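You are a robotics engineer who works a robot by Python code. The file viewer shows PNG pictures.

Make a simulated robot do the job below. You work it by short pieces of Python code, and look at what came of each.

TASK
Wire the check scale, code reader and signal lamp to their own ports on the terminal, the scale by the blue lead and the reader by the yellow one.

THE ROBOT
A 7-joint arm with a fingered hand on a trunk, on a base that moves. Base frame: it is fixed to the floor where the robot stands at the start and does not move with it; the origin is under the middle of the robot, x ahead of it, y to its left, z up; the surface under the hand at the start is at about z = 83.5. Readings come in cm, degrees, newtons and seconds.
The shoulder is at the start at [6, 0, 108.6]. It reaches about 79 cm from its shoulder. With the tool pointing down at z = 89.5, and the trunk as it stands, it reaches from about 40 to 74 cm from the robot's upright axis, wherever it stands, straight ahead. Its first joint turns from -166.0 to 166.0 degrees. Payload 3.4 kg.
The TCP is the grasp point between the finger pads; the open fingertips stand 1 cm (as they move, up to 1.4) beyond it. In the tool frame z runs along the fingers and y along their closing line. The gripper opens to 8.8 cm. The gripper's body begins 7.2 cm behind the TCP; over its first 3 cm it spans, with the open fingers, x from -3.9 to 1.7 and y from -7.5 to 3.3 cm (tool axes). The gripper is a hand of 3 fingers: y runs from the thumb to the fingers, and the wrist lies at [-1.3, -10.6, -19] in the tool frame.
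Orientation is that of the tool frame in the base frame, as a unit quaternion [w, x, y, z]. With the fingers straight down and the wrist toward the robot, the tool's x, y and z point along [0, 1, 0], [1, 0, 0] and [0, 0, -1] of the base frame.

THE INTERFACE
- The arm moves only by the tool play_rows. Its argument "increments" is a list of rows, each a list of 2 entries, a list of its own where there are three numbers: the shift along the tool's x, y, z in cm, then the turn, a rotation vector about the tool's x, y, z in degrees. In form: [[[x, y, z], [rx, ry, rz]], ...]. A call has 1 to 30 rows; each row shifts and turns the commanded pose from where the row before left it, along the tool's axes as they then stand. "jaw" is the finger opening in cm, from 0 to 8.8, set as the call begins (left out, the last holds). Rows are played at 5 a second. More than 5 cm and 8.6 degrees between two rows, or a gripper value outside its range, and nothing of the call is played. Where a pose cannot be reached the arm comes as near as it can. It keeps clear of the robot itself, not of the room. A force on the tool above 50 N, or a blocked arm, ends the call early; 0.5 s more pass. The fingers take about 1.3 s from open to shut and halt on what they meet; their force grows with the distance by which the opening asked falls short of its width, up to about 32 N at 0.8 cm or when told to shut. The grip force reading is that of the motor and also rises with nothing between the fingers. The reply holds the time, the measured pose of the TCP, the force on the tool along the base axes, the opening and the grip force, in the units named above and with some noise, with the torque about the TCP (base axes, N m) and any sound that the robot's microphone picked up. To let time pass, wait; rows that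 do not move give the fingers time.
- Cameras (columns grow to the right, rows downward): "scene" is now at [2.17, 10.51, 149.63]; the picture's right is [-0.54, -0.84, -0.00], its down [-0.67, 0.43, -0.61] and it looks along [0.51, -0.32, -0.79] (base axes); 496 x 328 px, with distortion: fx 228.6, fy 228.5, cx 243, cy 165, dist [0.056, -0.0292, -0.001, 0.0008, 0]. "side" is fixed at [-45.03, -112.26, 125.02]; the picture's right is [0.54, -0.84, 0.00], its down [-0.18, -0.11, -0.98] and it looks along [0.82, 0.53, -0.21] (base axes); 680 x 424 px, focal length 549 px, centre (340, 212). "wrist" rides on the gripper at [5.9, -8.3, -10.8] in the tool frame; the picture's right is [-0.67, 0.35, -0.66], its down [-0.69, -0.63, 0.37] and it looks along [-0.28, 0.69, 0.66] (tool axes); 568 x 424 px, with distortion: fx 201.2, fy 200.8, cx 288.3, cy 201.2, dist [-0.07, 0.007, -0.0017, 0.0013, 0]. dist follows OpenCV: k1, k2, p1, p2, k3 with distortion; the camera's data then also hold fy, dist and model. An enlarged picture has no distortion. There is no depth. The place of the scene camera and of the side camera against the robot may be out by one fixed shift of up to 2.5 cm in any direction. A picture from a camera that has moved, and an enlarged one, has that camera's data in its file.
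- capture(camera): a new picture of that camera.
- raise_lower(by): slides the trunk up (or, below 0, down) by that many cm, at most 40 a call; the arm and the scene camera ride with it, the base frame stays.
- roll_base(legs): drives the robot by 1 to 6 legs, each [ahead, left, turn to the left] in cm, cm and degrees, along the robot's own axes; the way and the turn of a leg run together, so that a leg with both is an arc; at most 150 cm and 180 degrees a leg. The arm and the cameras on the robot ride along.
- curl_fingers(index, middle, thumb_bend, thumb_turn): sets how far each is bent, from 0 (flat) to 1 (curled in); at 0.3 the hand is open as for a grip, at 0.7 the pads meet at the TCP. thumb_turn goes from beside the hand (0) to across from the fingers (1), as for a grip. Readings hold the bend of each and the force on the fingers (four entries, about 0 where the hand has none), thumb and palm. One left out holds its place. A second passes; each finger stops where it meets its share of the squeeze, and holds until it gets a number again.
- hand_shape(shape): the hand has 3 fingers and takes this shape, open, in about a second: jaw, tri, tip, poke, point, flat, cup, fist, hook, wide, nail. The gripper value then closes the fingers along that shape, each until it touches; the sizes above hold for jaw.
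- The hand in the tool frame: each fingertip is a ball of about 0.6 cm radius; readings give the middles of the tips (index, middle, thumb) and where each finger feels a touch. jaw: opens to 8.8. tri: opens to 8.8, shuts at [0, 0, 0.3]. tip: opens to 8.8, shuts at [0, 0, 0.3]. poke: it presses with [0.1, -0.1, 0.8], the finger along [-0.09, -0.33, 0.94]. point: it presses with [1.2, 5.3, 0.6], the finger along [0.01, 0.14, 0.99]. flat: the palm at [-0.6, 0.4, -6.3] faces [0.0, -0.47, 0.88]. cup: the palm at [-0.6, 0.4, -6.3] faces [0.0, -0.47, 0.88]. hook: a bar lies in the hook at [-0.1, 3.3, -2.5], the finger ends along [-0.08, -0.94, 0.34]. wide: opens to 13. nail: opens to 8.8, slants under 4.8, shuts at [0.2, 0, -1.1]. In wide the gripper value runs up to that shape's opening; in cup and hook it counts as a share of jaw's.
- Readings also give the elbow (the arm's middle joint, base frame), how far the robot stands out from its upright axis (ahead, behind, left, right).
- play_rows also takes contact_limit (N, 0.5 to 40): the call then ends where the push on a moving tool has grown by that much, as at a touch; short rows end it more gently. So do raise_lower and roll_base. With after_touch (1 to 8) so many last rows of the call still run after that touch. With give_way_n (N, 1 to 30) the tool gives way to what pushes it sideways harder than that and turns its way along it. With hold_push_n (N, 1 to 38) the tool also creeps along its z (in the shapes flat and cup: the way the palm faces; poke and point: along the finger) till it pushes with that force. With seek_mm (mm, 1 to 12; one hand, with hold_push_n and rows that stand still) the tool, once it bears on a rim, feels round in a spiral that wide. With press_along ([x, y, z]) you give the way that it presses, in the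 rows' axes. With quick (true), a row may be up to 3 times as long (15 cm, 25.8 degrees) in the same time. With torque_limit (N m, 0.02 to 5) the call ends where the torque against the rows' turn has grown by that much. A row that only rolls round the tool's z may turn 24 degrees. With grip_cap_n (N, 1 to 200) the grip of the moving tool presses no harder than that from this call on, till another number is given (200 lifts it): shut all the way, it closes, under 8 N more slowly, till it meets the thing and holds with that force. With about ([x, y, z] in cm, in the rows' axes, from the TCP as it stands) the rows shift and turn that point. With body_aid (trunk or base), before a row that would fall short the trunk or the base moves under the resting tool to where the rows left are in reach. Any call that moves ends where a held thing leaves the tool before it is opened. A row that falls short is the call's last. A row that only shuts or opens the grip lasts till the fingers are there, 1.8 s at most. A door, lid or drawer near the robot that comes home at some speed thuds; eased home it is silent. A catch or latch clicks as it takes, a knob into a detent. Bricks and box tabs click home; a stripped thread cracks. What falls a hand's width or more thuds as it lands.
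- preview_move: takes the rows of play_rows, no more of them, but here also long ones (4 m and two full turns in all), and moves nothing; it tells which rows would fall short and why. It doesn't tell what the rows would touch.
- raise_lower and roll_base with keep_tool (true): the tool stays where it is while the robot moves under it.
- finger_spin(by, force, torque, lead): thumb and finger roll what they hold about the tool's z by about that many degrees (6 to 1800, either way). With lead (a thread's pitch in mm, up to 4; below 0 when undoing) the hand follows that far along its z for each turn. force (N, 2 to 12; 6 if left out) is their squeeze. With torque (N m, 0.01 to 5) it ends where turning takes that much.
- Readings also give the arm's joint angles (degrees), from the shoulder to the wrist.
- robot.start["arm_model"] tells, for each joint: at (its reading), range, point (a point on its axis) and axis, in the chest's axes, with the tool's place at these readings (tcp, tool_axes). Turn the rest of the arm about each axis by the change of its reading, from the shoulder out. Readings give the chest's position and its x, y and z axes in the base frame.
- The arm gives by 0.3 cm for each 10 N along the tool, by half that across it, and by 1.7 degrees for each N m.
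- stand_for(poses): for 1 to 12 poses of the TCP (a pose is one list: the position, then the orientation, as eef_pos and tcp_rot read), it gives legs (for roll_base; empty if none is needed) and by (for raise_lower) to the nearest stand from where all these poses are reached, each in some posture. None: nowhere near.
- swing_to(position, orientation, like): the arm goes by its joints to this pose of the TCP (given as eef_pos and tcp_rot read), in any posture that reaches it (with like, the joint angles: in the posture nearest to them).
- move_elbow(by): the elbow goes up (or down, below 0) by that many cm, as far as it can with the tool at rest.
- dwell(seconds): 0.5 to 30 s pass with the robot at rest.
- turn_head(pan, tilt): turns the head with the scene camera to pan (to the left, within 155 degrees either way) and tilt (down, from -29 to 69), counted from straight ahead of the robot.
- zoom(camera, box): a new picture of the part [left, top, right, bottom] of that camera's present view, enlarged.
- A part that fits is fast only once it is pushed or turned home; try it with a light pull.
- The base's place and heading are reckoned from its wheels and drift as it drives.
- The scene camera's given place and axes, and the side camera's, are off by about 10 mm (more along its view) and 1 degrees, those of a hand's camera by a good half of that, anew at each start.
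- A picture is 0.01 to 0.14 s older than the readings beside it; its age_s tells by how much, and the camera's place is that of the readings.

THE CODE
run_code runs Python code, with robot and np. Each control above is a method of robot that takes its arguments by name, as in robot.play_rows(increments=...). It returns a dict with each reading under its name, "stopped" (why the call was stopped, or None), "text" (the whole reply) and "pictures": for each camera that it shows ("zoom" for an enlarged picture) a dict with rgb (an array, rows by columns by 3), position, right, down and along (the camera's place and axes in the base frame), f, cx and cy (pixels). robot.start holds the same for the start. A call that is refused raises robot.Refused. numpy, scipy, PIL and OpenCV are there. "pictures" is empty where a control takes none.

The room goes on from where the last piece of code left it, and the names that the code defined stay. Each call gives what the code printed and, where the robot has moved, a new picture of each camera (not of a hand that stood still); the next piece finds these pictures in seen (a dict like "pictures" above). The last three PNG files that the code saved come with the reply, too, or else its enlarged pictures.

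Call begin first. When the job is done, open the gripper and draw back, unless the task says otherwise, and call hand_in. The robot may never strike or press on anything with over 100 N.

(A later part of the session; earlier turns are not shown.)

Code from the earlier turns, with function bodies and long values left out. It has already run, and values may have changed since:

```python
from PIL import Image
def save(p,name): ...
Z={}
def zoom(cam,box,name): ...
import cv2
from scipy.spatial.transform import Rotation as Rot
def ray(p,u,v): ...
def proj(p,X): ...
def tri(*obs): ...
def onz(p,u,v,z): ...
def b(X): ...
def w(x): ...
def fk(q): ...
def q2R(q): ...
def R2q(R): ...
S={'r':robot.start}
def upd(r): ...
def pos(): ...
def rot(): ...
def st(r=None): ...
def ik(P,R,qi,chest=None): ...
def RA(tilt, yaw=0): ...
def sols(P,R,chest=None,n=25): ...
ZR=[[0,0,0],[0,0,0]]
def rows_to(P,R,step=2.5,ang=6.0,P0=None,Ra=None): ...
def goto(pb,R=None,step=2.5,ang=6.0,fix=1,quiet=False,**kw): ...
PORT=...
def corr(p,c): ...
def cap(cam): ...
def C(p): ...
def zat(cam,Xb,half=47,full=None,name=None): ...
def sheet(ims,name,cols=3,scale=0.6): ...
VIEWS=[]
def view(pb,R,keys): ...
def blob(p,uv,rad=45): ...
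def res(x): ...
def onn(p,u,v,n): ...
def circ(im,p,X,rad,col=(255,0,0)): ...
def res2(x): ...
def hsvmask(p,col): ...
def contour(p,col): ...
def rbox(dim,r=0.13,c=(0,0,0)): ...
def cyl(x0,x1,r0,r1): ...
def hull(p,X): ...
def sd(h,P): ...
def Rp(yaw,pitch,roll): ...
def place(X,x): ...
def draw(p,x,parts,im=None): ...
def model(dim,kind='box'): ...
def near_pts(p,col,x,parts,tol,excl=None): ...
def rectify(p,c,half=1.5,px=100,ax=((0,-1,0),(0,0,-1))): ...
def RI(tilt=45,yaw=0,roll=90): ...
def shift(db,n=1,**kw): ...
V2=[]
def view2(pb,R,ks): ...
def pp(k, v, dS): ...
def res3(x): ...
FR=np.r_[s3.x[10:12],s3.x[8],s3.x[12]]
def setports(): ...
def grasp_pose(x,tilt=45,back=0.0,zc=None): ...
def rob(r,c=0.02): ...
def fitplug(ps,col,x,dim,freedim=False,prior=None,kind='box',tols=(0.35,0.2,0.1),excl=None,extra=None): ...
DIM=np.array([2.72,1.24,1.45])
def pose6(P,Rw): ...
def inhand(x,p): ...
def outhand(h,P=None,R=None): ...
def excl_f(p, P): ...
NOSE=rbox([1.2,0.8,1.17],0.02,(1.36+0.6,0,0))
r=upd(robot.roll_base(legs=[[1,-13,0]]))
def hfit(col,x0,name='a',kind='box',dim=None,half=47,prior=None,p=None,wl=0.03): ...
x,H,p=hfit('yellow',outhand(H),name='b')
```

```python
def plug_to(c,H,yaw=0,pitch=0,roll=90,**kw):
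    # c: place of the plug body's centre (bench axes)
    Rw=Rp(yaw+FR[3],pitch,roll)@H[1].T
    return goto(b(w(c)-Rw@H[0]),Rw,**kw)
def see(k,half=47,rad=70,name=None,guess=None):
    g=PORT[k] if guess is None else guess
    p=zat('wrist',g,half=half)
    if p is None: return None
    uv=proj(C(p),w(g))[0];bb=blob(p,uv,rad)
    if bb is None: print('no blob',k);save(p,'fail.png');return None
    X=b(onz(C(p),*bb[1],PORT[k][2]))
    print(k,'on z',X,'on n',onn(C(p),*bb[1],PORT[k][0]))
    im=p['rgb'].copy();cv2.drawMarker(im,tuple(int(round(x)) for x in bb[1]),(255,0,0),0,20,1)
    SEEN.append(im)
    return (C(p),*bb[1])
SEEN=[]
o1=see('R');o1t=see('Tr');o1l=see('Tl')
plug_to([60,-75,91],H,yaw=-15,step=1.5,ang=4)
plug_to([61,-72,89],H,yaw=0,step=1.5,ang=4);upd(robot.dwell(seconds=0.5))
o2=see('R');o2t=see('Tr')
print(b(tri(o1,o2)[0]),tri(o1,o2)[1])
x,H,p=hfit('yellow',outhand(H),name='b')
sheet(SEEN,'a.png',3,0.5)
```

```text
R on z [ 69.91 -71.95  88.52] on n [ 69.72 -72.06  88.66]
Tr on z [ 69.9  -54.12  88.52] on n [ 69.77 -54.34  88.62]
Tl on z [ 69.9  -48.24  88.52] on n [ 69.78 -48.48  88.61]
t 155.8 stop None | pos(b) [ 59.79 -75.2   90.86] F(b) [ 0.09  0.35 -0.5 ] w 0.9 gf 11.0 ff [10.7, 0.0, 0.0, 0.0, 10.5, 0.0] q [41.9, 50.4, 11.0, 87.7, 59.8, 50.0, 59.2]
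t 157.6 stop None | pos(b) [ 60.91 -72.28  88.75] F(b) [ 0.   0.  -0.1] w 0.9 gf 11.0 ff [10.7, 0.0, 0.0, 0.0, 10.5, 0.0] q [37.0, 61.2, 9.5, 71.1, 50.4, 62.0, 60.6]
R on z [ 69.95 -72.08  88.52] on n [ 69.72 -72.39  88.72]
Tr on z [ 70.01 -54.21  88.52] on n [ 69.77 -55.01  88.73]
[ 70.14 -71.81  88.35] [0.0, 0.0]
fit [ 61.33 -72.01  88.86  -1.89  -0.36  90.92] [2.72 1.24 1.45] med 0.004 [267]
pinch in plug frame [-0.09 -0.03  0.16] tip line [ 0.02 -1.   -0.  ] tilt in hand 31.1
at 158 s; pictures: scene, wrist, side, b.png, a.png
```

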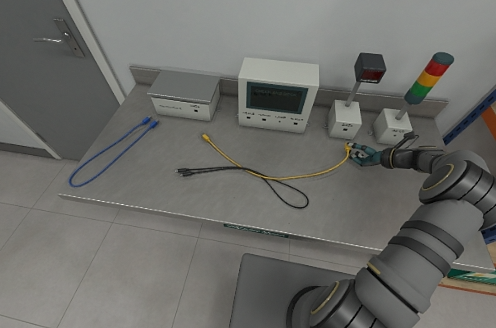

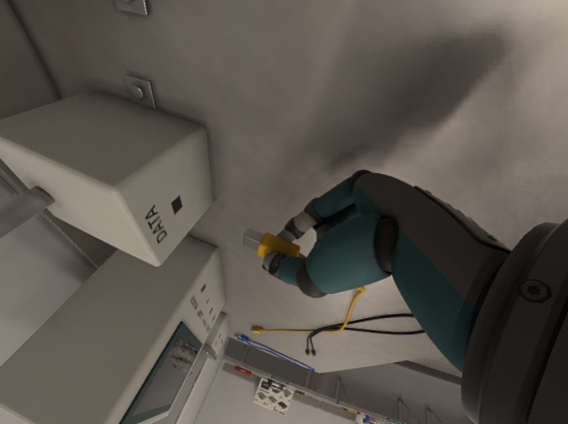

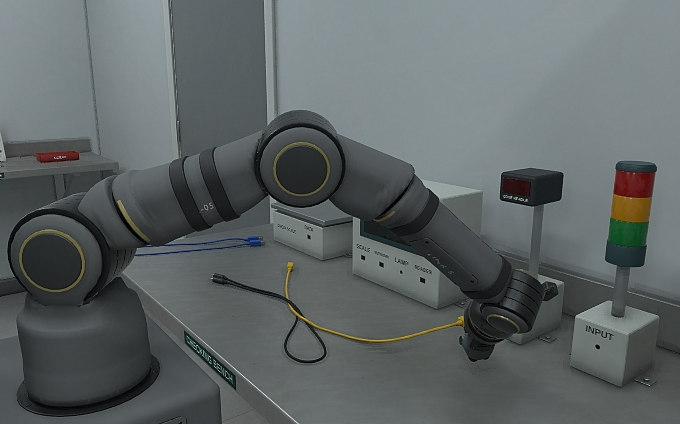

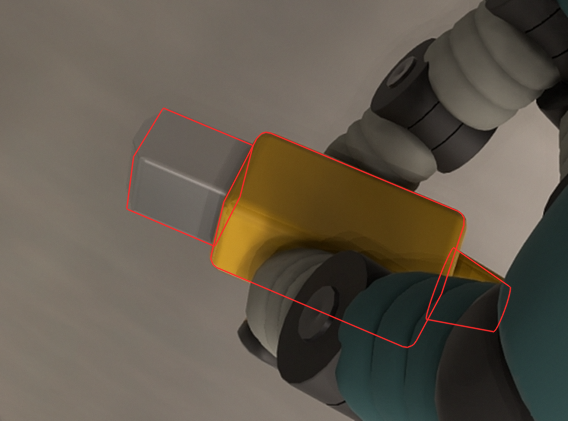

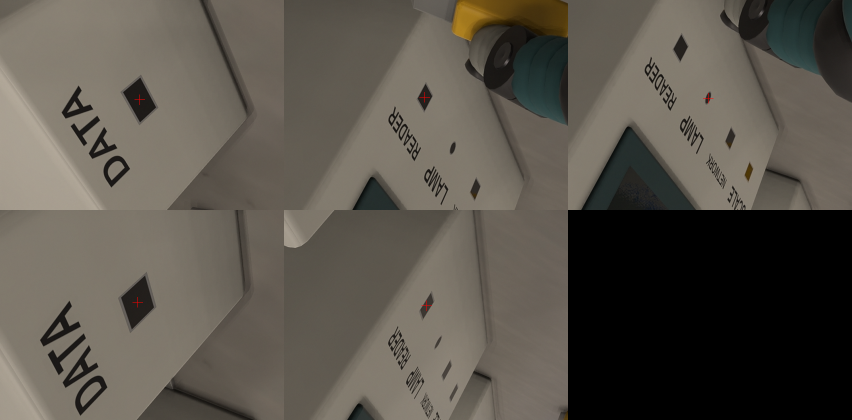

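```python
ms=[(p['R'].T@(p['position']-p['tcp']),p['R'].T@np.stack([p['right'],p['down'],p['along']],1)) for k,p in VIEWS+V2]
MP=np.mean([m[0] for m in ms],0);MR=Rot.from_matrix([m[1] for m in ms]).mean().as_matrix()
print(MP,np.std([m[0] for m in ms],0))
_zat=zat
def zat(cam,Xb,half=47,full=None,name=None):
    p=_zat(cam,Xb,half,full,name)
    if p is not None and cam=='wrist':
        p['R']=Rot.from_matrix(np.stack([p['right'],p['down'],p['along']],1)).as_matrix()@MR.T;p['tcp']=p['position']-p['R']@MP
    return p
x,H,p=hfit('yellow',outhand(H),name='b');print(p['tcp']-pos())
PORT['R']=np.array([69.98,-71.97,88.48])
NL=1.36+1.22
plug_to(PORT['R']-[NL+2.0,0,0],H,step=1.0);upd(robot.dwell(seconds=0.5))
x,H,p=hfit('yellow',outhand(H),name='b')
plug_to(PORT['R']-[NL+0.6,0,0],H,step=0.4,contact_limit=3);upd(robot.dwell(seconds=0.5))
x,H,p=hfit('yellow',outhand(H),name='b')
SEEN=[];o3=see('R',name='a');Image.fromarray(SEEN[0]).save('a.png')
robot.turn_head(pan=-10,tilt=45)
sc=cap('scene');print(proj(sc,w(PORT['R'])))
zat('scene',PORT['R']+[-2,0,0],half=35,name='c')
```

```text
[  5.95  -8.27 -10.8 ] [0.1  0.07 0.11]
fit [ 61.31 -72.1   88.92  -1.92  -0.42  90.12] [2.72 1.24 1.45] med 0.003 [265]
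pinch in plug frame [0.02 0.01 0.01] tip line [ 0.02 -1.   -0.02] tilt in hand 30.9
[0.11 0.01 0.09]
t 160.5 stop None | pos(b) [ 65.12 -72.16  88.3 ] F(b) [0.15 0.48 0.2 ] w 0.9 gf 11.2 ff [10.8, 0.1, 0.0, 0.1, 10.5, 0.0] q [32.6, 72.4, 8.4, 50.2, 47.9, 67.9, 68.1]
fit [ 65.39 -71.98  88.67  -1.89  -0.05  90.09] [2.72 1.24 1.45] med 0.004 [268]
pinch in plug frame [0.02 0.01 0.02] tip line [ 0.02 -1.   -0.02] tilt in hand 29.0
t 163.4 stop None | pos(b) [ 66.66 -72.23  88.47] F(b) [-0.69 -0.14 -0.1 ] w 0.9 gf 11.3 ff [10.8, 0.0, 0.0, 0.0, 10.7, 0.0] q [30.5, 79.9, 7.5, 35.5, 46.3, 73.4, 72.9]
fit [ 66.95 -72.08  88.55  -1.49  -0.4   89.98] [2.72 1.24 1.45] med 0.004 [262]
pinch in plug frame [0.01 0.01 0.02] tip line [ 0.03 -1.   -0.02] tilt in hand 27.7
R on z [ 70.02 -71.82  88.48] on n [ 69.98 -71.98  88.58]
[[274.24 157.34]]
at 166 s; pictures: scene, wrist, side, b.png, a.png, c.png
```

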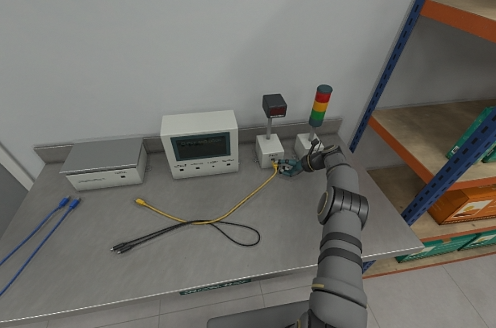

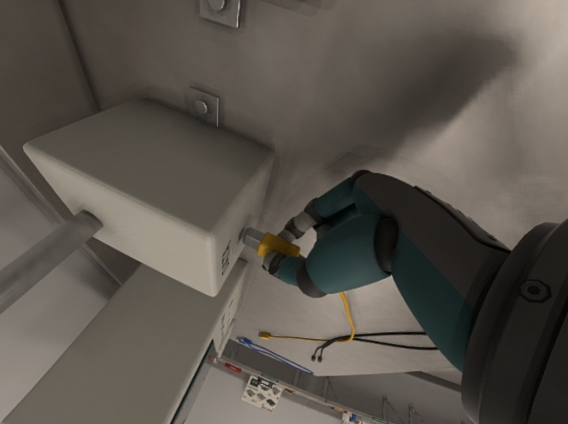

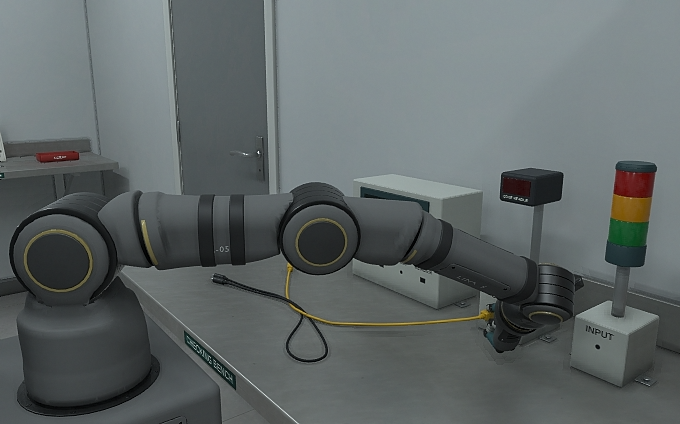

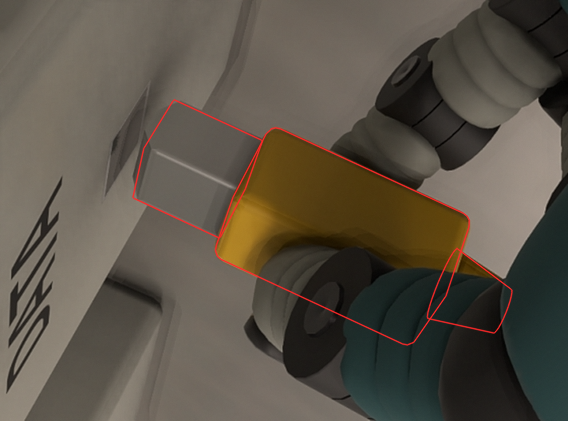

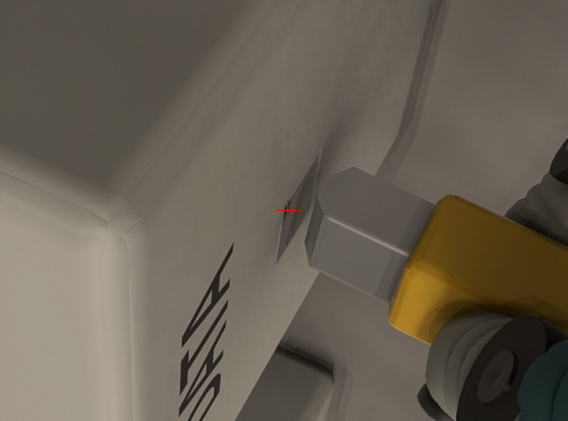

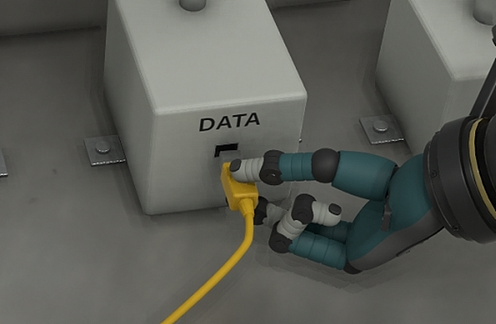

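```python
shift([-2,0,0],2)
r=upd(robot.roll_base(legs=[[4,-9,0]],keep_tool=True));st();print(b(r['chest position']))
upd(robot.dwell(seconds=0.5))
robot.turn_head(pan=-10,tilt=45)
def portpoly(c,kind='box',grow=0):
    if kind=='box': q=np.array([[0,.655,.46],[0,-.655,.46],[0,-.655,-.46],[0,.655,-.46]])
    else:
        t=np.linspace(0,2*np.pi,24,endpoint=False);q=0.34*np.c_[0*t,np.cos(t),np.sin(t)]
    return w(c)+q@Rp(FR[3],0,0).T
def poly(im,p,X,col): cv2.polylines(im,[np.round(proj(C(p),X)*16).astype(np.int32)],True,col,1,cv2.LINE_AA,4)
def up2(p,X,half=110,k=2.5):
    u,v=proj(C(p),X)[0];o=dict(p)
    M=np.array([[k,0,k*(half-u)],[0,k,k*(half-v)]]);n=int(2*half*k)
    o['rgb']=cv2.warpAffine(p['rgb'],M,(n,n),flags=cv2.INTER_CUBIC)
    o['f']=p['f']*k;o['cx']=p['cx']*k+M[0,2];o['cy']=p['cy']*k+M[1,2]
    if 'fy' in p:o['fy']=p['fy']*k
    return o
SEEN=[];o4=see('R')
x,H,p=hfit('yellow',outhand(H),name='b')
Image.fromarray(SEEN[0]).save('a.png')
ph=zat('scene',PORT['R']+[-2,0,0],half=35,name='c')
```

```text
t 169.8 stop None | pos(b) [ 64.64 -72.16  88.39] F(b) [-0.21 -0.61  0.2 ] w 1.1 gf 10.9 ff [10.2, 0.0, 0.0, 0.0, 10.0, 0.0] q [31.8, 56.6, 13.9, 82.6, 53.2, 53.0, 57.1]
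[  5.62 -70.34 108.52]
R on z [ 69.94 -72.13  88.48] on n [ 69.98 -72.03  88.42]
fit [ 65.06 -72.13  88.57  -3.7   -1.02  88.62] [2.72 1.24 1.45] med 0.005 [263]
pinch in plug frame [-0.01  0.07 -0.04] tip line [ 0.08 -1.   -0.04] tilt in hand 25.2
at 172 s; pictures: scene, wrist, side, b.png, a.png, c.png
```

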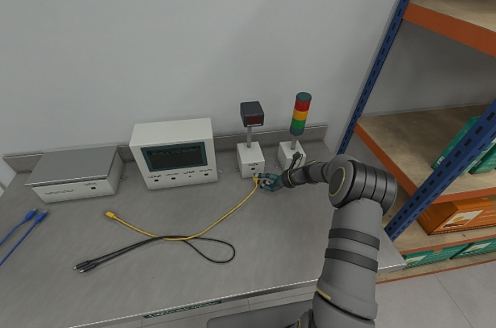

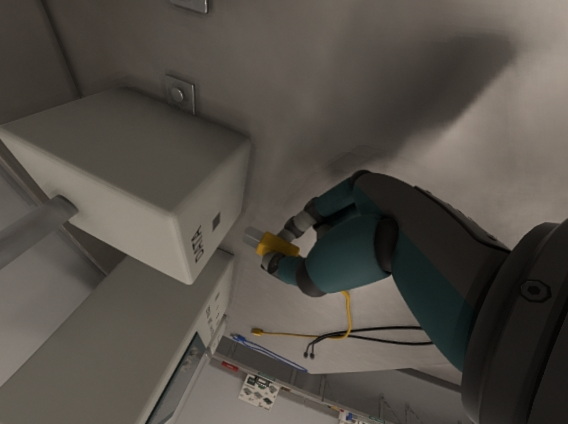

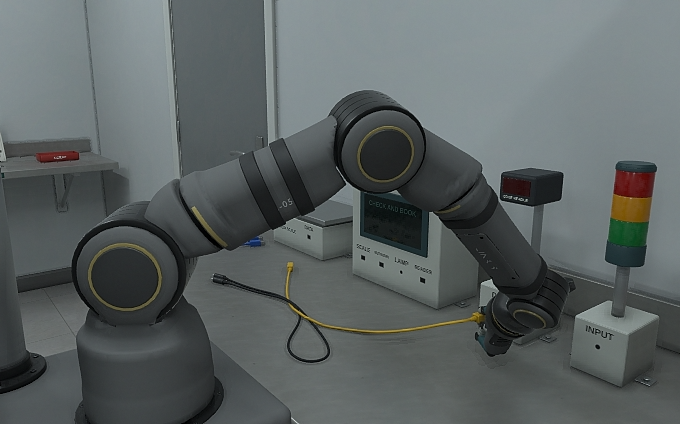

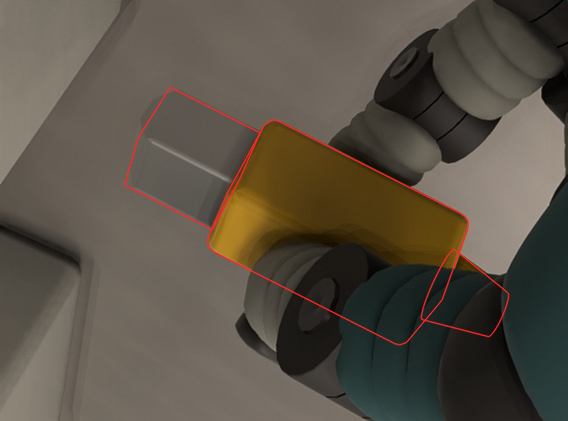

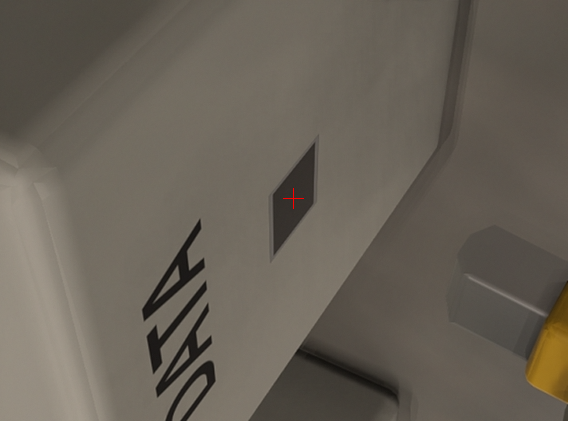

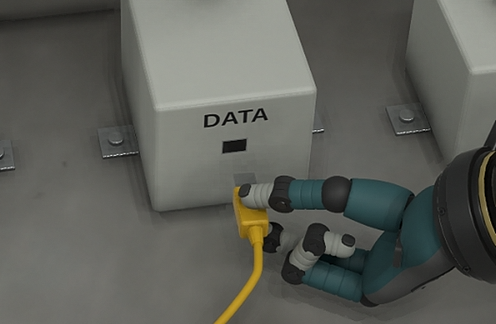

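```python
PORT['R']=np.array([69.96,-72.08,88.47])
def tipof(x,nl=None): return b(place(np.array([[NL if nl is None else nl,0,0]]),x)[0])
def check(k,col,H,kind='box',dim=None,head=True):
    upd(robot.dwell(seconds=0.5))
    x,H,p=hfit(col,outhand(H),name='b',kind=kind,dim=dim)
    t=tipof(x);print('nose tip',t,'port-tip',PORT[k]-t,'ypr',x[3:])
    pp_=zat('wrist',(PORT[k]+t)/2,half=40);pp_=up2(pp_,w((PORT[k]+t)/2),110,2.5);x2=outhand(H,pp_['tcp'],pp_['R'])
    im=draw(pp_,x2,[NOSE]);poly(im,pp_,portpoly(PORT[k],kind),(0,255,0))
    ims=[pp_['rgb'],im]
    if head:
        ph=zat('scene',PORT[k]+[-1,0,0],half=30);ph=up2(ph,w(PORT[k]),110,2.5);ims.append(ph['rgb']);Z['head']=ph
    Z['w']=pp_
    sheet(ims,'a.png',3,0.9)
    return x,H
plug_to(PORT['R']-[NL+1.0,0,0],H,yaw=-1.5,step=0.5)
x,H=check('R','yellow',H,head=False)
d=PORT['R']-tipof(x)-[0.35,0,0];shift(d,3,contact_limit=3)
x,H=check('R','yellow',H)
```

```text
t 173.4 stop None | pos(b) [ 65.91 -72.21  88.3 ] F(b) [ 0.55 -0.65 -0.7 ] w 0.96 gf 11.3 ff [10.1, 0.1, 0.1, 0.0, 10.1, 0.0] q [30.9, 60.9, 13.9, 75.6, 51.9, 56.6, 57.7]
fit [ 66.29 -72.01  88.49  -1.63  -0.83  92.24] [2.72 1.24 1.45] med 0.006 [258]
pinch in plug frame [0.04 0.05 0.05] tip line [-0.01 -1.   -0.03] tilt in hand 25.0
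nose tip [ 68.87 -72.09  88.45] port-tip [1.09 0.01 0.02] ypr [-1.63 -0.83 92.24]
fit [ 66.97 -71.92  88.37  -2.57  -0.92  92.41] [2.72 1.24 1.45] med 0.005 [257]
pinch in plug frame [0.04 0.05 0.06] tip line [-0.01 -1.   -0.03] tilt in hand 24.0
nose tip [ 69.55 -72.04  88.33] port-tip [ 0.41 -0.04  0.14] ypr [-2.57 -0.92 92.41]
at 176 s; pictures: scene, wrist, side, b.png, a.png
```

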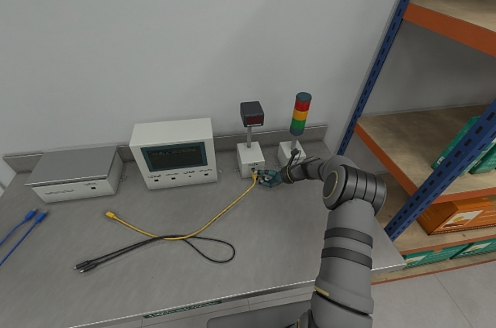

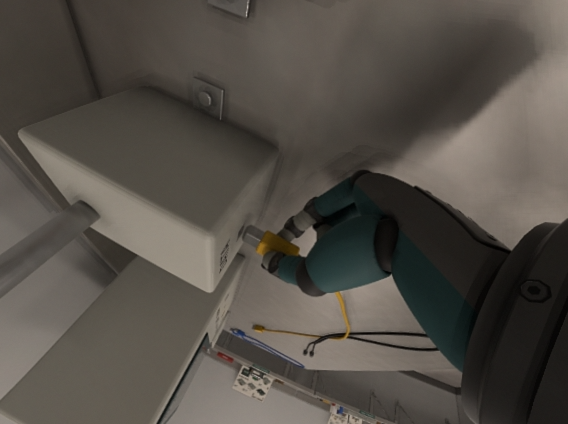

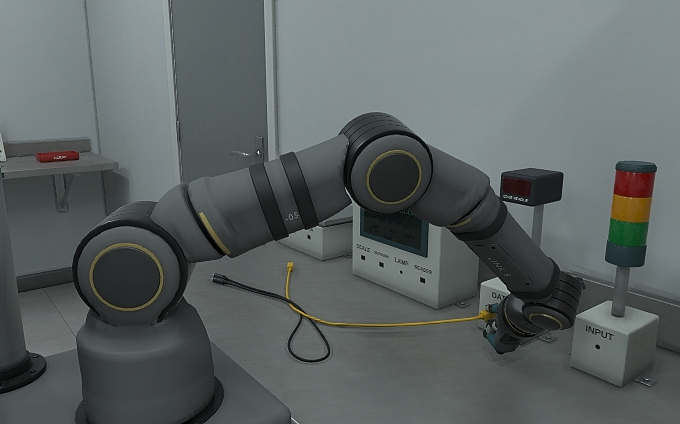

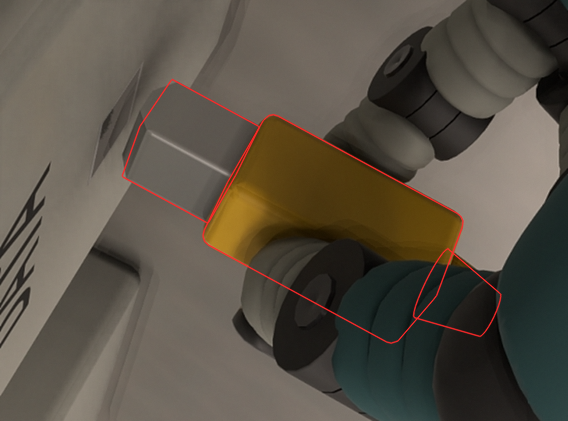

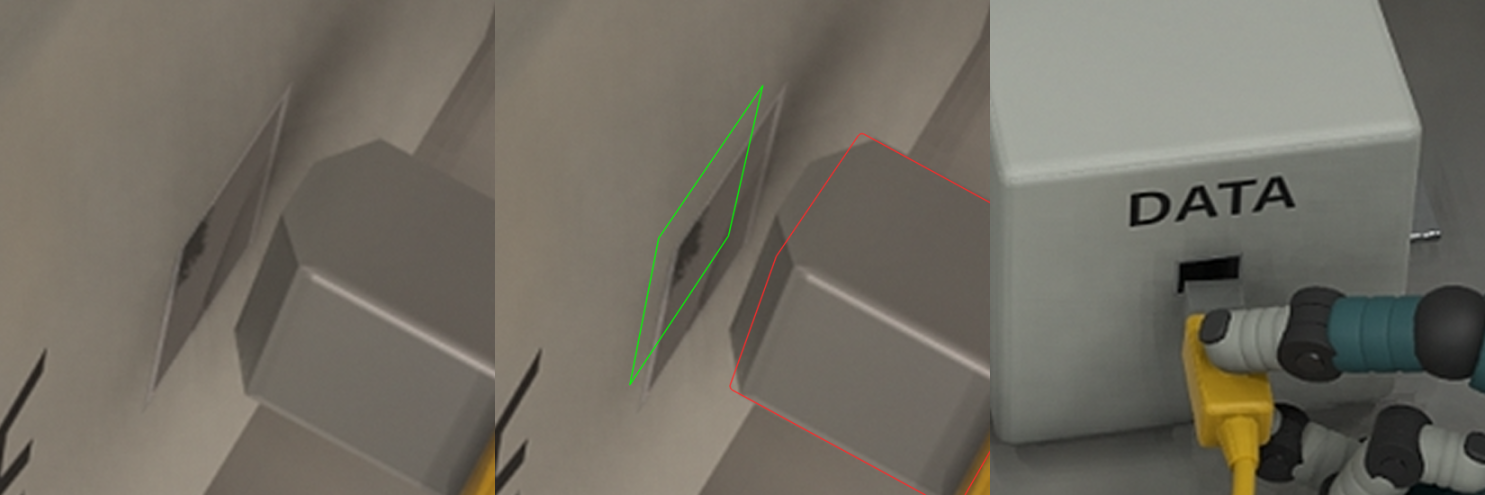

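```python
shift([0,0.01,0.15],1);upd(robot.dwell(seconds=0.5))
p0=b(pos());print(p0)
r=shift([1.2,0,0],12,contact_limit=5);st();print(r['text'].split('\n')[-1])
x,H=check('R','yellow',H);st()
```

```text
[ 66.69 -72.05  88.5 ]
t 179.0 stop stopped in row 10: the force on the tool changed by as much as was asked; the commanded pose now lies on the row's line, as far along as the tool got | pos(b) [ 67.49 -72.18  88.51] F(b) [ 2.95 -0.53  0.9 ] w 0.78 gf 22.1 ff [20.0, 0.0, 0.1, 0.0, 20.9, 0.1] q [29.4, 63.1, 13.4, 70.6, 51.2, 57.7, 60.3]
stopped in row 10: the force on the tool changed by as much as was asked; the commanded pose now lies on the row's line, as far along as the tool got
fit [ 67.65 -71.97  88.71  -3.73  -2.2   93.33] [2.72 1.24 1.45] med 0.006 [258]
pinch in plug frame [0.04 0.03 0.05] tip line [ 0.01 -1.   -0.04] tilt in hand 22.9
nose tip [ 70.22 -72.13  88.61] port-tip [-0.26  0.05 -0.14] ypr [-3.73 -2.2  93.33]
t 179.5 stop None | pos(b) [ 67.49 -72.19  88.54] F(b) [ 2.54 -0.26  0.9 ] w 0.77 gf 25.6 ff [21.7, 0.1, 0.0, 0.0, 23.1, 0.0] q [29.4, 63.1, 13.4, 70.6, 51.2, 57.6, 60.3]
at 180 s; pictures: scene, wrist, side, b.png, a.png
```

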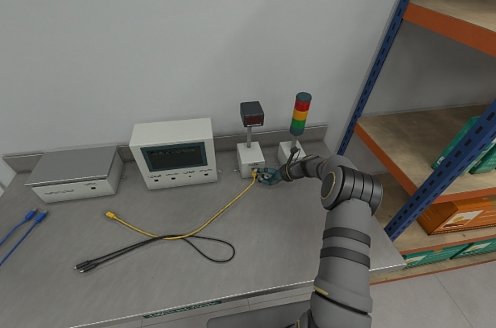

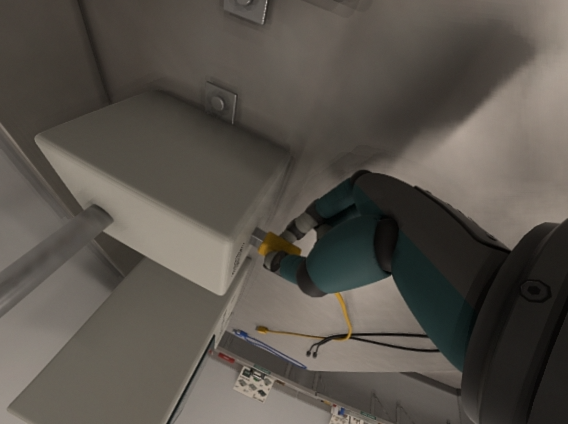

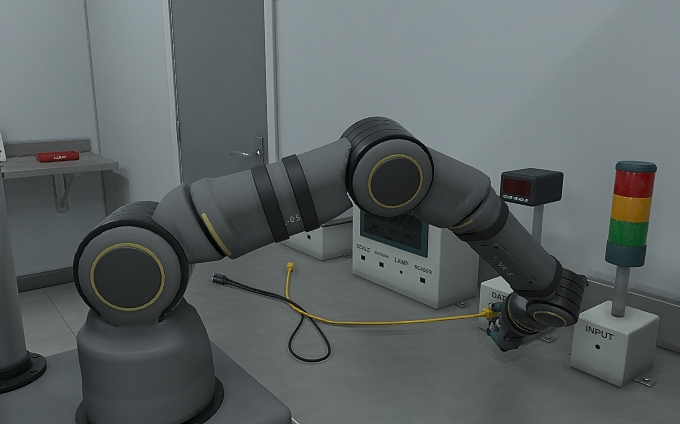

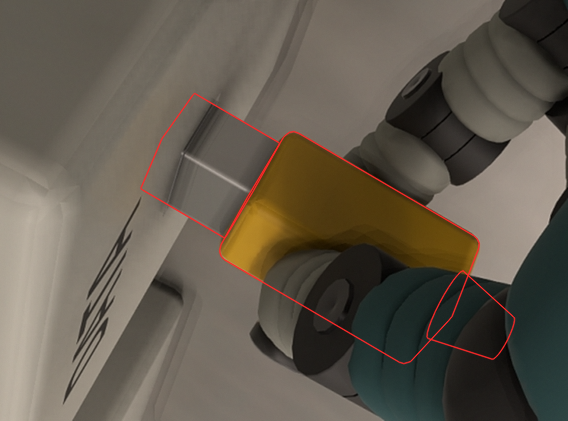

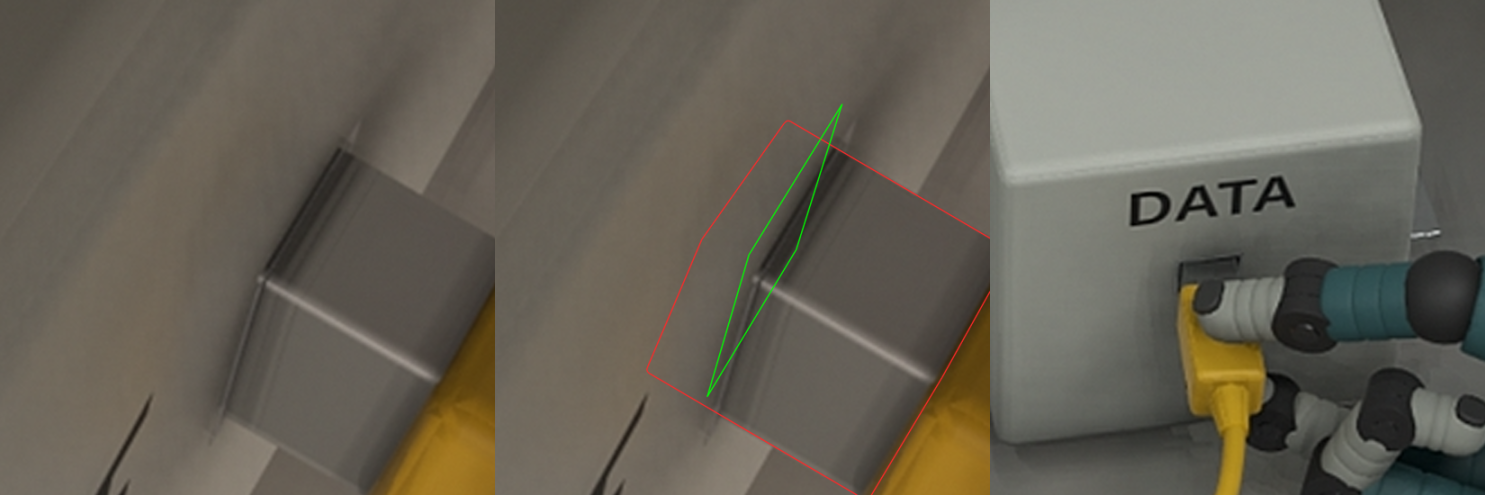

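```python
def turn_about(axis_b,deg,Xb,n=1,**kw):
    R=rot();a=(R.T@w(axis_b)*deg/n).tolist();ab=(R.T@(w(Xb)-pos())).tolist()
    return upd(robot.play_rows(increments=[[[0,0,0],a]]*n,about=ab,**kw))
def push(dist,lim,n=None):
    n=n or int(np.ceil(dist/0.08))
    r=shift([dist,0,0],n,contact_limit=lim);st();print('   ',[l for l in r['text'].split('\n') if 'sound' in l.lower() or 'click' in l.lower() or 'heard' in l.lower()])
    return r
turn_about([1,0,0],-2,PORT['R']);st()
shift([0,-0.06,0]);st()
for i in range(3):
    r=push(0.4,12)
    if r['stopped']: break
x,H=check('R','yellow',H);st()
```

```text
t 180.2 stop None | pos(b) [ 67.49 -72.16  88.61] F(b) [ 2.24 -1.21  1.6 ] w 0.76 gf 24.7 ff [21.2, 0.0, 0.0, 0.0, 22.7, 0.1] q [28.8, 61.9, 12.8, 71.5, 50.6, 56.6, 60.7]
t 180.9 stop None | pos(b) [ 67.34 -72.23  88.5 ] F(b) [0.03 0.22 0.7 ] w 0.79 gf 11.1 ff [19.9, 0.0, 0.0, 0.0, 20.5, 0.0] q [28.8, 61.9, 12.7, 71.5, 50.5, 56.6, 60.7]
t 182.6 stop None | pos(b) [ 67.82 -72.19  88.56] F(b) [-2.41  0.2  -0.8 ] w 0.78 gf 12.4 ff [13.5, 0.1, 0.1, 0.0, 12.8, 0.1] q [28.4, 62.5, 12.6, 70.3, 50.3, 56.9, 61.4]
    []
t 183.7 stop None | pos(b) [ 67.85 -72.16  88.53] F(b) [-4.58 -0.27 -0.8 ] w 0.83 gf 25.1 ff [22.4, 0.1, 0.0, 0.0, 21.8, 0.0] q [28.1, 63.0, 12.5, 69.3, 50.1, 57.3, 61.9]
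    []
t 185.0 stop None | pos(b) [ 68.14 -72.23  88.54] F(b) [-10.13  -1.1    0.5 ] w 0.82 gf 25.0 ff [22.9, 0.0, 0.0, 0.1, 22.9, 0.1] q [27.8, 63.8, 12.3, 67.8, 49.9, 57.7, 62.5]
    []
fit [ 68.1  -72.04  88.43  -5.13   0.75  88.32] [2.72 1.24 1.45] med 0.006 [256]
pinch in plug frame [ 0.18  0.06 -0.01] tip line [ 0.06 -1.   -0.01] tilt in hand 21.4
nose tip [ 70.67 -72.27  88.47] port-tip [-0.71  0.19  0.  ] ypr [-5.13  0.75 88.32]
t 185.5 stop None | pos(b) [ 68.15 -72.22  88.53] F(b) [-10.82  -1.24   0.1 ] w 0.82 gf 25.3 ff [23.0, 0.1, 0.1, 0.0, 23.0, 0.1] q [27.8, 63.9, 12.3, 67.8, 49.9, 57.7, 62.5]
at 186 s; pictures: scene, wrist, side, b.png, a.png
```

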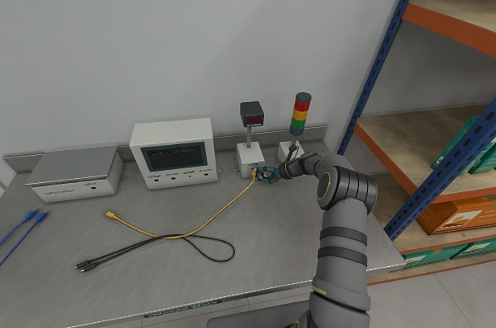

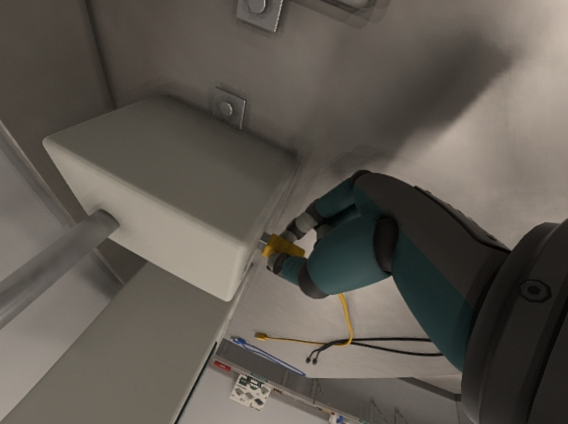

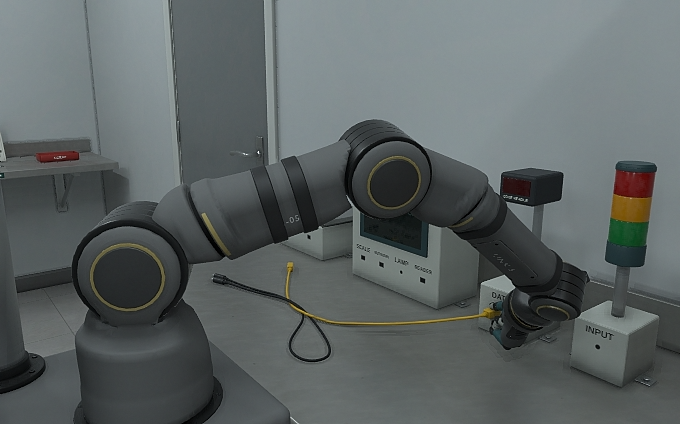

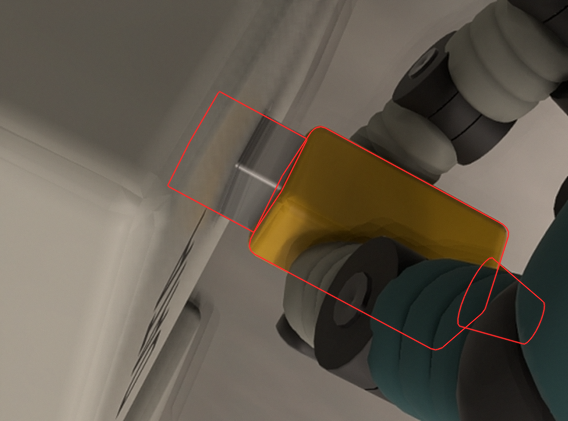

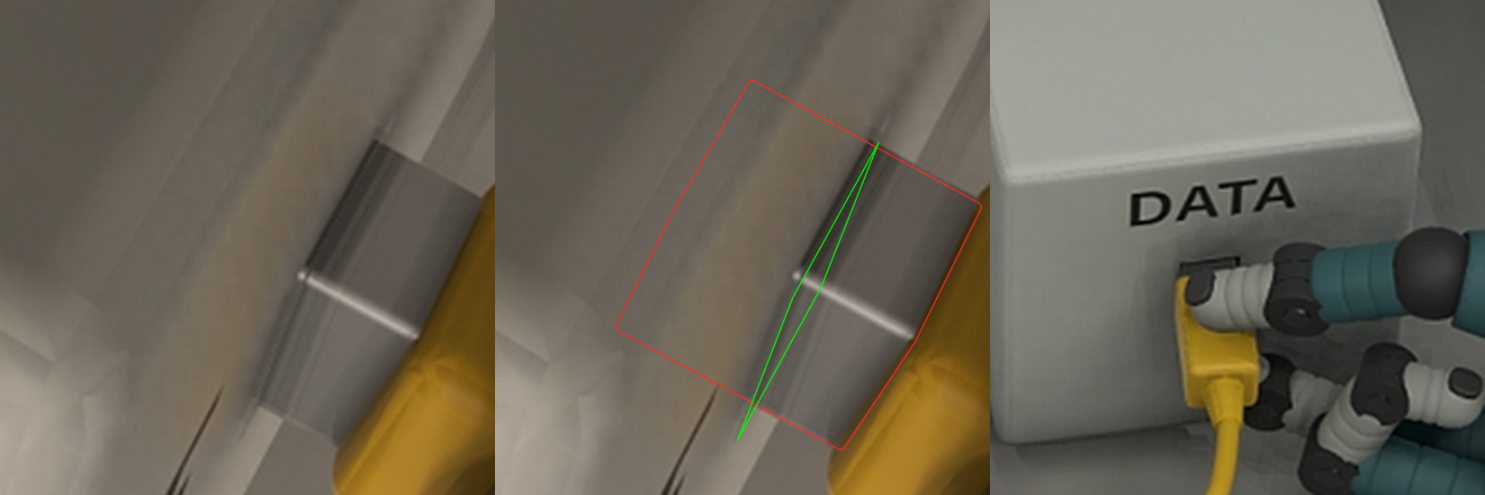

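```python
shift([0,-0.17,0],2);upd(robot.dwell(seconds=0.5));st()
for i in range(3):
    r=push(0.25,8)
    if r['stopped'] or b(r['ft_force'])[0]<-19: break
x,H=check('R','yellow',H);st()
```

```text
t 186.7 stop None | pos(b) [ 68.13 -72.18  88.53] F(b) [-11.67   1.43   0.5 ] w 0.82 gf 25.0 ff [23.8, 0.0, 0.0, 0.1, 23.1, 0.0] q [27.8, 64.0, 12.2, 67.3, 49.8, 58.1, 62.7]
t 188.2 stop None | pos(b) [ 68.54 -72.32  88.48] F(b) [-10.22   0.04   1.4 ] w 0.82 gf 24.5 ff [22.9, 0.0, 0.0, 0.0, 23.8, 0.0] q [27.5, 64.6, 12.1, 66.1, 49.7, 58.3, 63.1]
    ['heard: snap']
t 189.3 stop None | pos(b) [ 68.63 -72.46  88.57] F(b) [-14.13  -0.31  -0.7 ] w 0.82 gf 25.2 ff [24.2, 0.0, 0.0, 0.0, 23.1, 0.1] q [27.3, 65.1, 11.9, 65.1, 49.5, 58.7, 63.6]
    []
t 190.4 stop None | pos(b) [ 68.73 -72.45  88.53] F(b) [-17.04   0.99   0.7 ] w 0.82 gf 24.9 ff [23.2, 0.0, 0.0, 0.0, 23.9, 0.0] q [27.2, 65.5, 11.8, 64.3, 49.3, 59.1, 63.9]
    []
fit [ 68.54 -72.08  88.6   -2.3    2.18  92.68] [2.72 1.24 1.45] med 0.004 [255]
pinch in plug frame [0.26 0.02 0.04] tip line [ 0.01 -1.   -0.02] tilt in hand 24.1
nose tip [ 71.12 -72.18  88.7 ] port-tip [-1.16  0.1  -0.23] ypr [-2.3   2.18 92.68]
t 190.9 stop None | pos(b) [ 68.73 -72.45  88.52] F(b) [-17.52  -0.04   0.9 ] w 0.82 gf 24.9 ff [23.0, 0.1, 0.1, 0.0, 24.0, 0.0] q [27.1, 65.6, 11.8, 64.3, 49.3, 59.1, 64.0]
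at 191 s; pictures: scene, wrist, side, b.png, a.png
```

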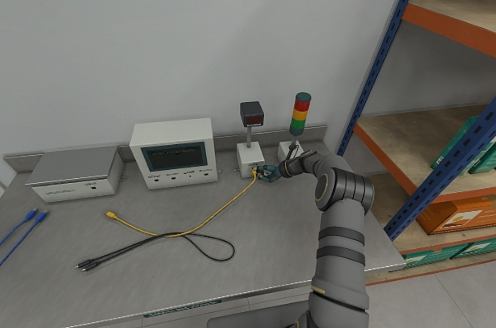

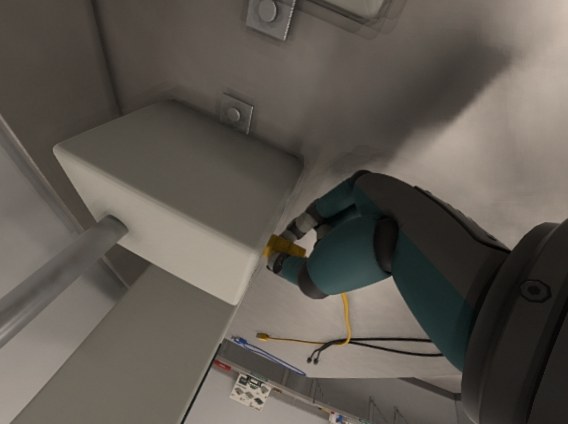

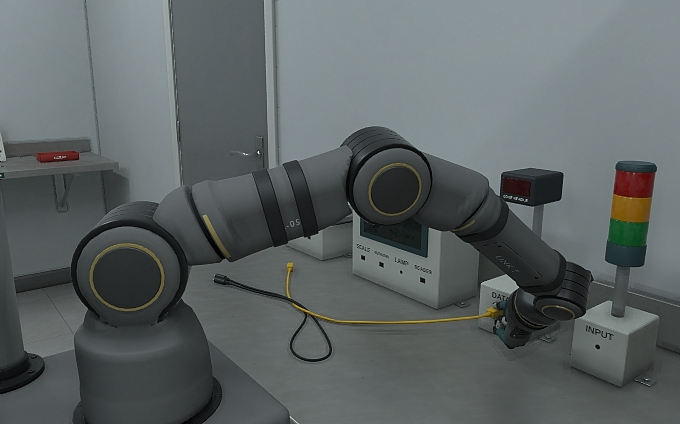

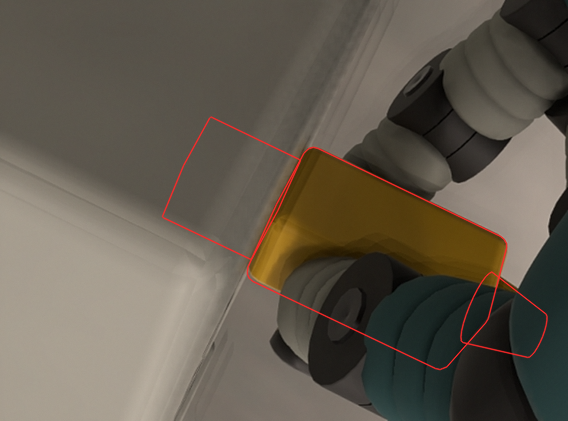

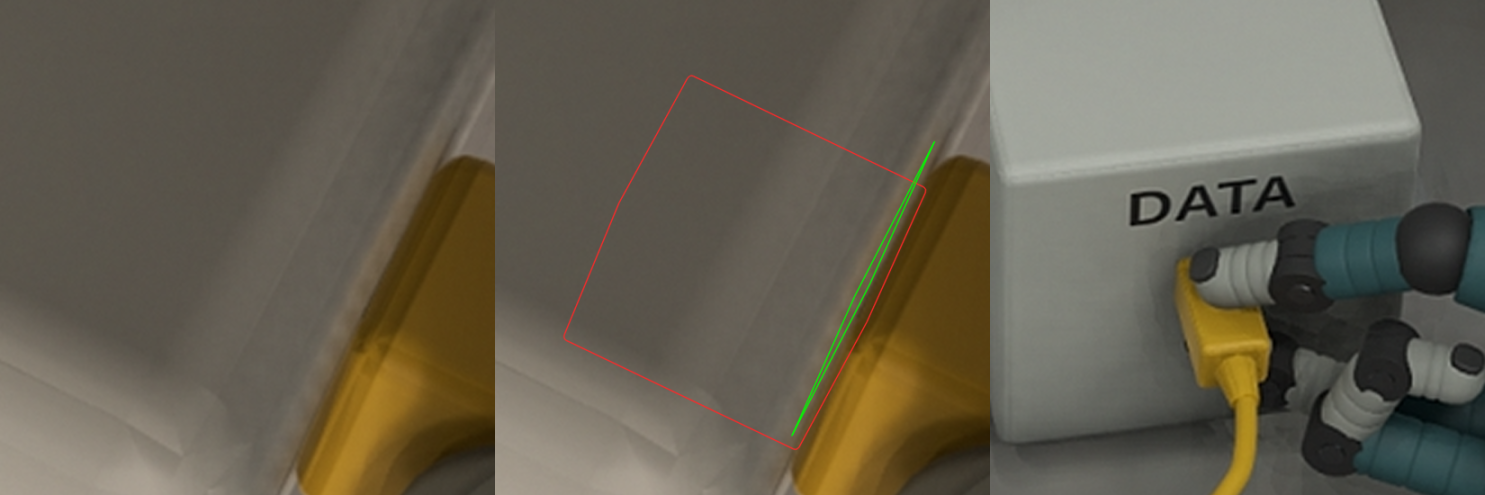

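```python
def mf(t=0.7):
    r=upd(robot.dwell(seconds=t));return b(r['mean force'])
def relax(target=0.0,maxit=8):
    for i in range(maxit):
        f=mf();print('   F',f,'pos',b(pos()))
        if abs(f[0]-target)<0.8 or (target>0 and f[0]>target): break
        shift([np.clip((f[0]-target)*0.03,-0.25,0.25),0,0])
    return f
relax(0);relax(2.5,4)
x,H=check('R','yellow',H)
relax(0,3)
upd(robot.play_rows(increments=[ZR]*5,jaw=2.4));st()
shift([-1.0,-3.0,0],6,contact_limit=4);st()
shift([-5,-1,0],4,contact_limit=4);shift([-3,0,8],4);st()
zat('scene',PORT['R']+[-2,0,0],half=35,name='b');zat('wrist',PORT['R']+[-1,0,0],half=47,name='c')
```

```text
F [-17.68   0.     0.53] pos [ 68.76 -72.47  88.52]
   F [-10.73   0.19   0.18] pos [ 68.79 -72.39  88.38]
   F [-6.05 -0.15  0.69] pos [ 68.71 -72.34  88.47]
   F [-2.88 -1.4   1.03] pos [ 68.65 -72.32  88.47]
   F [-1.38 -0.43  0.59] pos [ 68.48 -72.28  88.53]
   F [ 0.12 -1.46 -0.68] pos [ 68.56 -72.37  88.38]
   F [-0.43 -1.11  0.84] pos [ 68.54 -72.37  88.35]
   F [ 2.23 -0.87  1.7 ] pos [ 68.49 -72.41  88.49]
fit [ 68.5  -72.03  88.52  -1.     0.26  90.5 ] [2.72 1.24 1.45] med 0.005 [258]
pinch in plug frame [0.13 0.02 0.02] tip line [ 0.03 -1.   -0.03] tilt in hand 25.7
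nose tip [ 71.07 -72.07  88.53] port-tip [-1.11 -0.01 -0.06] ypr [-1.    0.26 90.5 ]
   F [ 2.67 -0.89  2.35] pos [ 68.48 -72.41  88.5 ]
   F [ 2.77 -0.48  2.26] pos [ 68.48 -72.41  88.5 ]
   F [ 1.23 -0.43  1.54] pos [ 68.58 -72.32  88.37]
t 206.3 stop None | pos(b) [ 68.62 -72.32  88.4 ] F(b) [-0.12  0.91  0.5 ] w 2.49 gf 0.0 ff [0.0, 0.1, 0.0, 0.0, 0.1, 0.1] q [27.6, 64.4, 12.2, 66.5, 49.8, 58.0, 63.0]
t 208.1 stop None | pos(b) [ 67.64 -75.26  88.38] F(b) [ 0.07 -0.19  0.1 ] w 2.49 gf 0.0 ff [0.0, 0.0, 0.0, 0.0, 0.0, 0.0] q [30.3, 65.0, 11.2, 65.3, 48.9, 61.0, 61.8]
t 212.0 stop None | pos(b) [ 59.61 -76.46  96.56] F(b) [-0.33 -0.86 -0.2 ] w 2.49 gf 0.0 ff [0.0, 0.0, 0.0, 0.0, 0.0, 0.0] q [38.9, 40.6, 12.2, 93.1, 50.6, 62.7, 56.4]
at 212 s; pictures: scene, wrist, side, a.png, b.png, c.png
```

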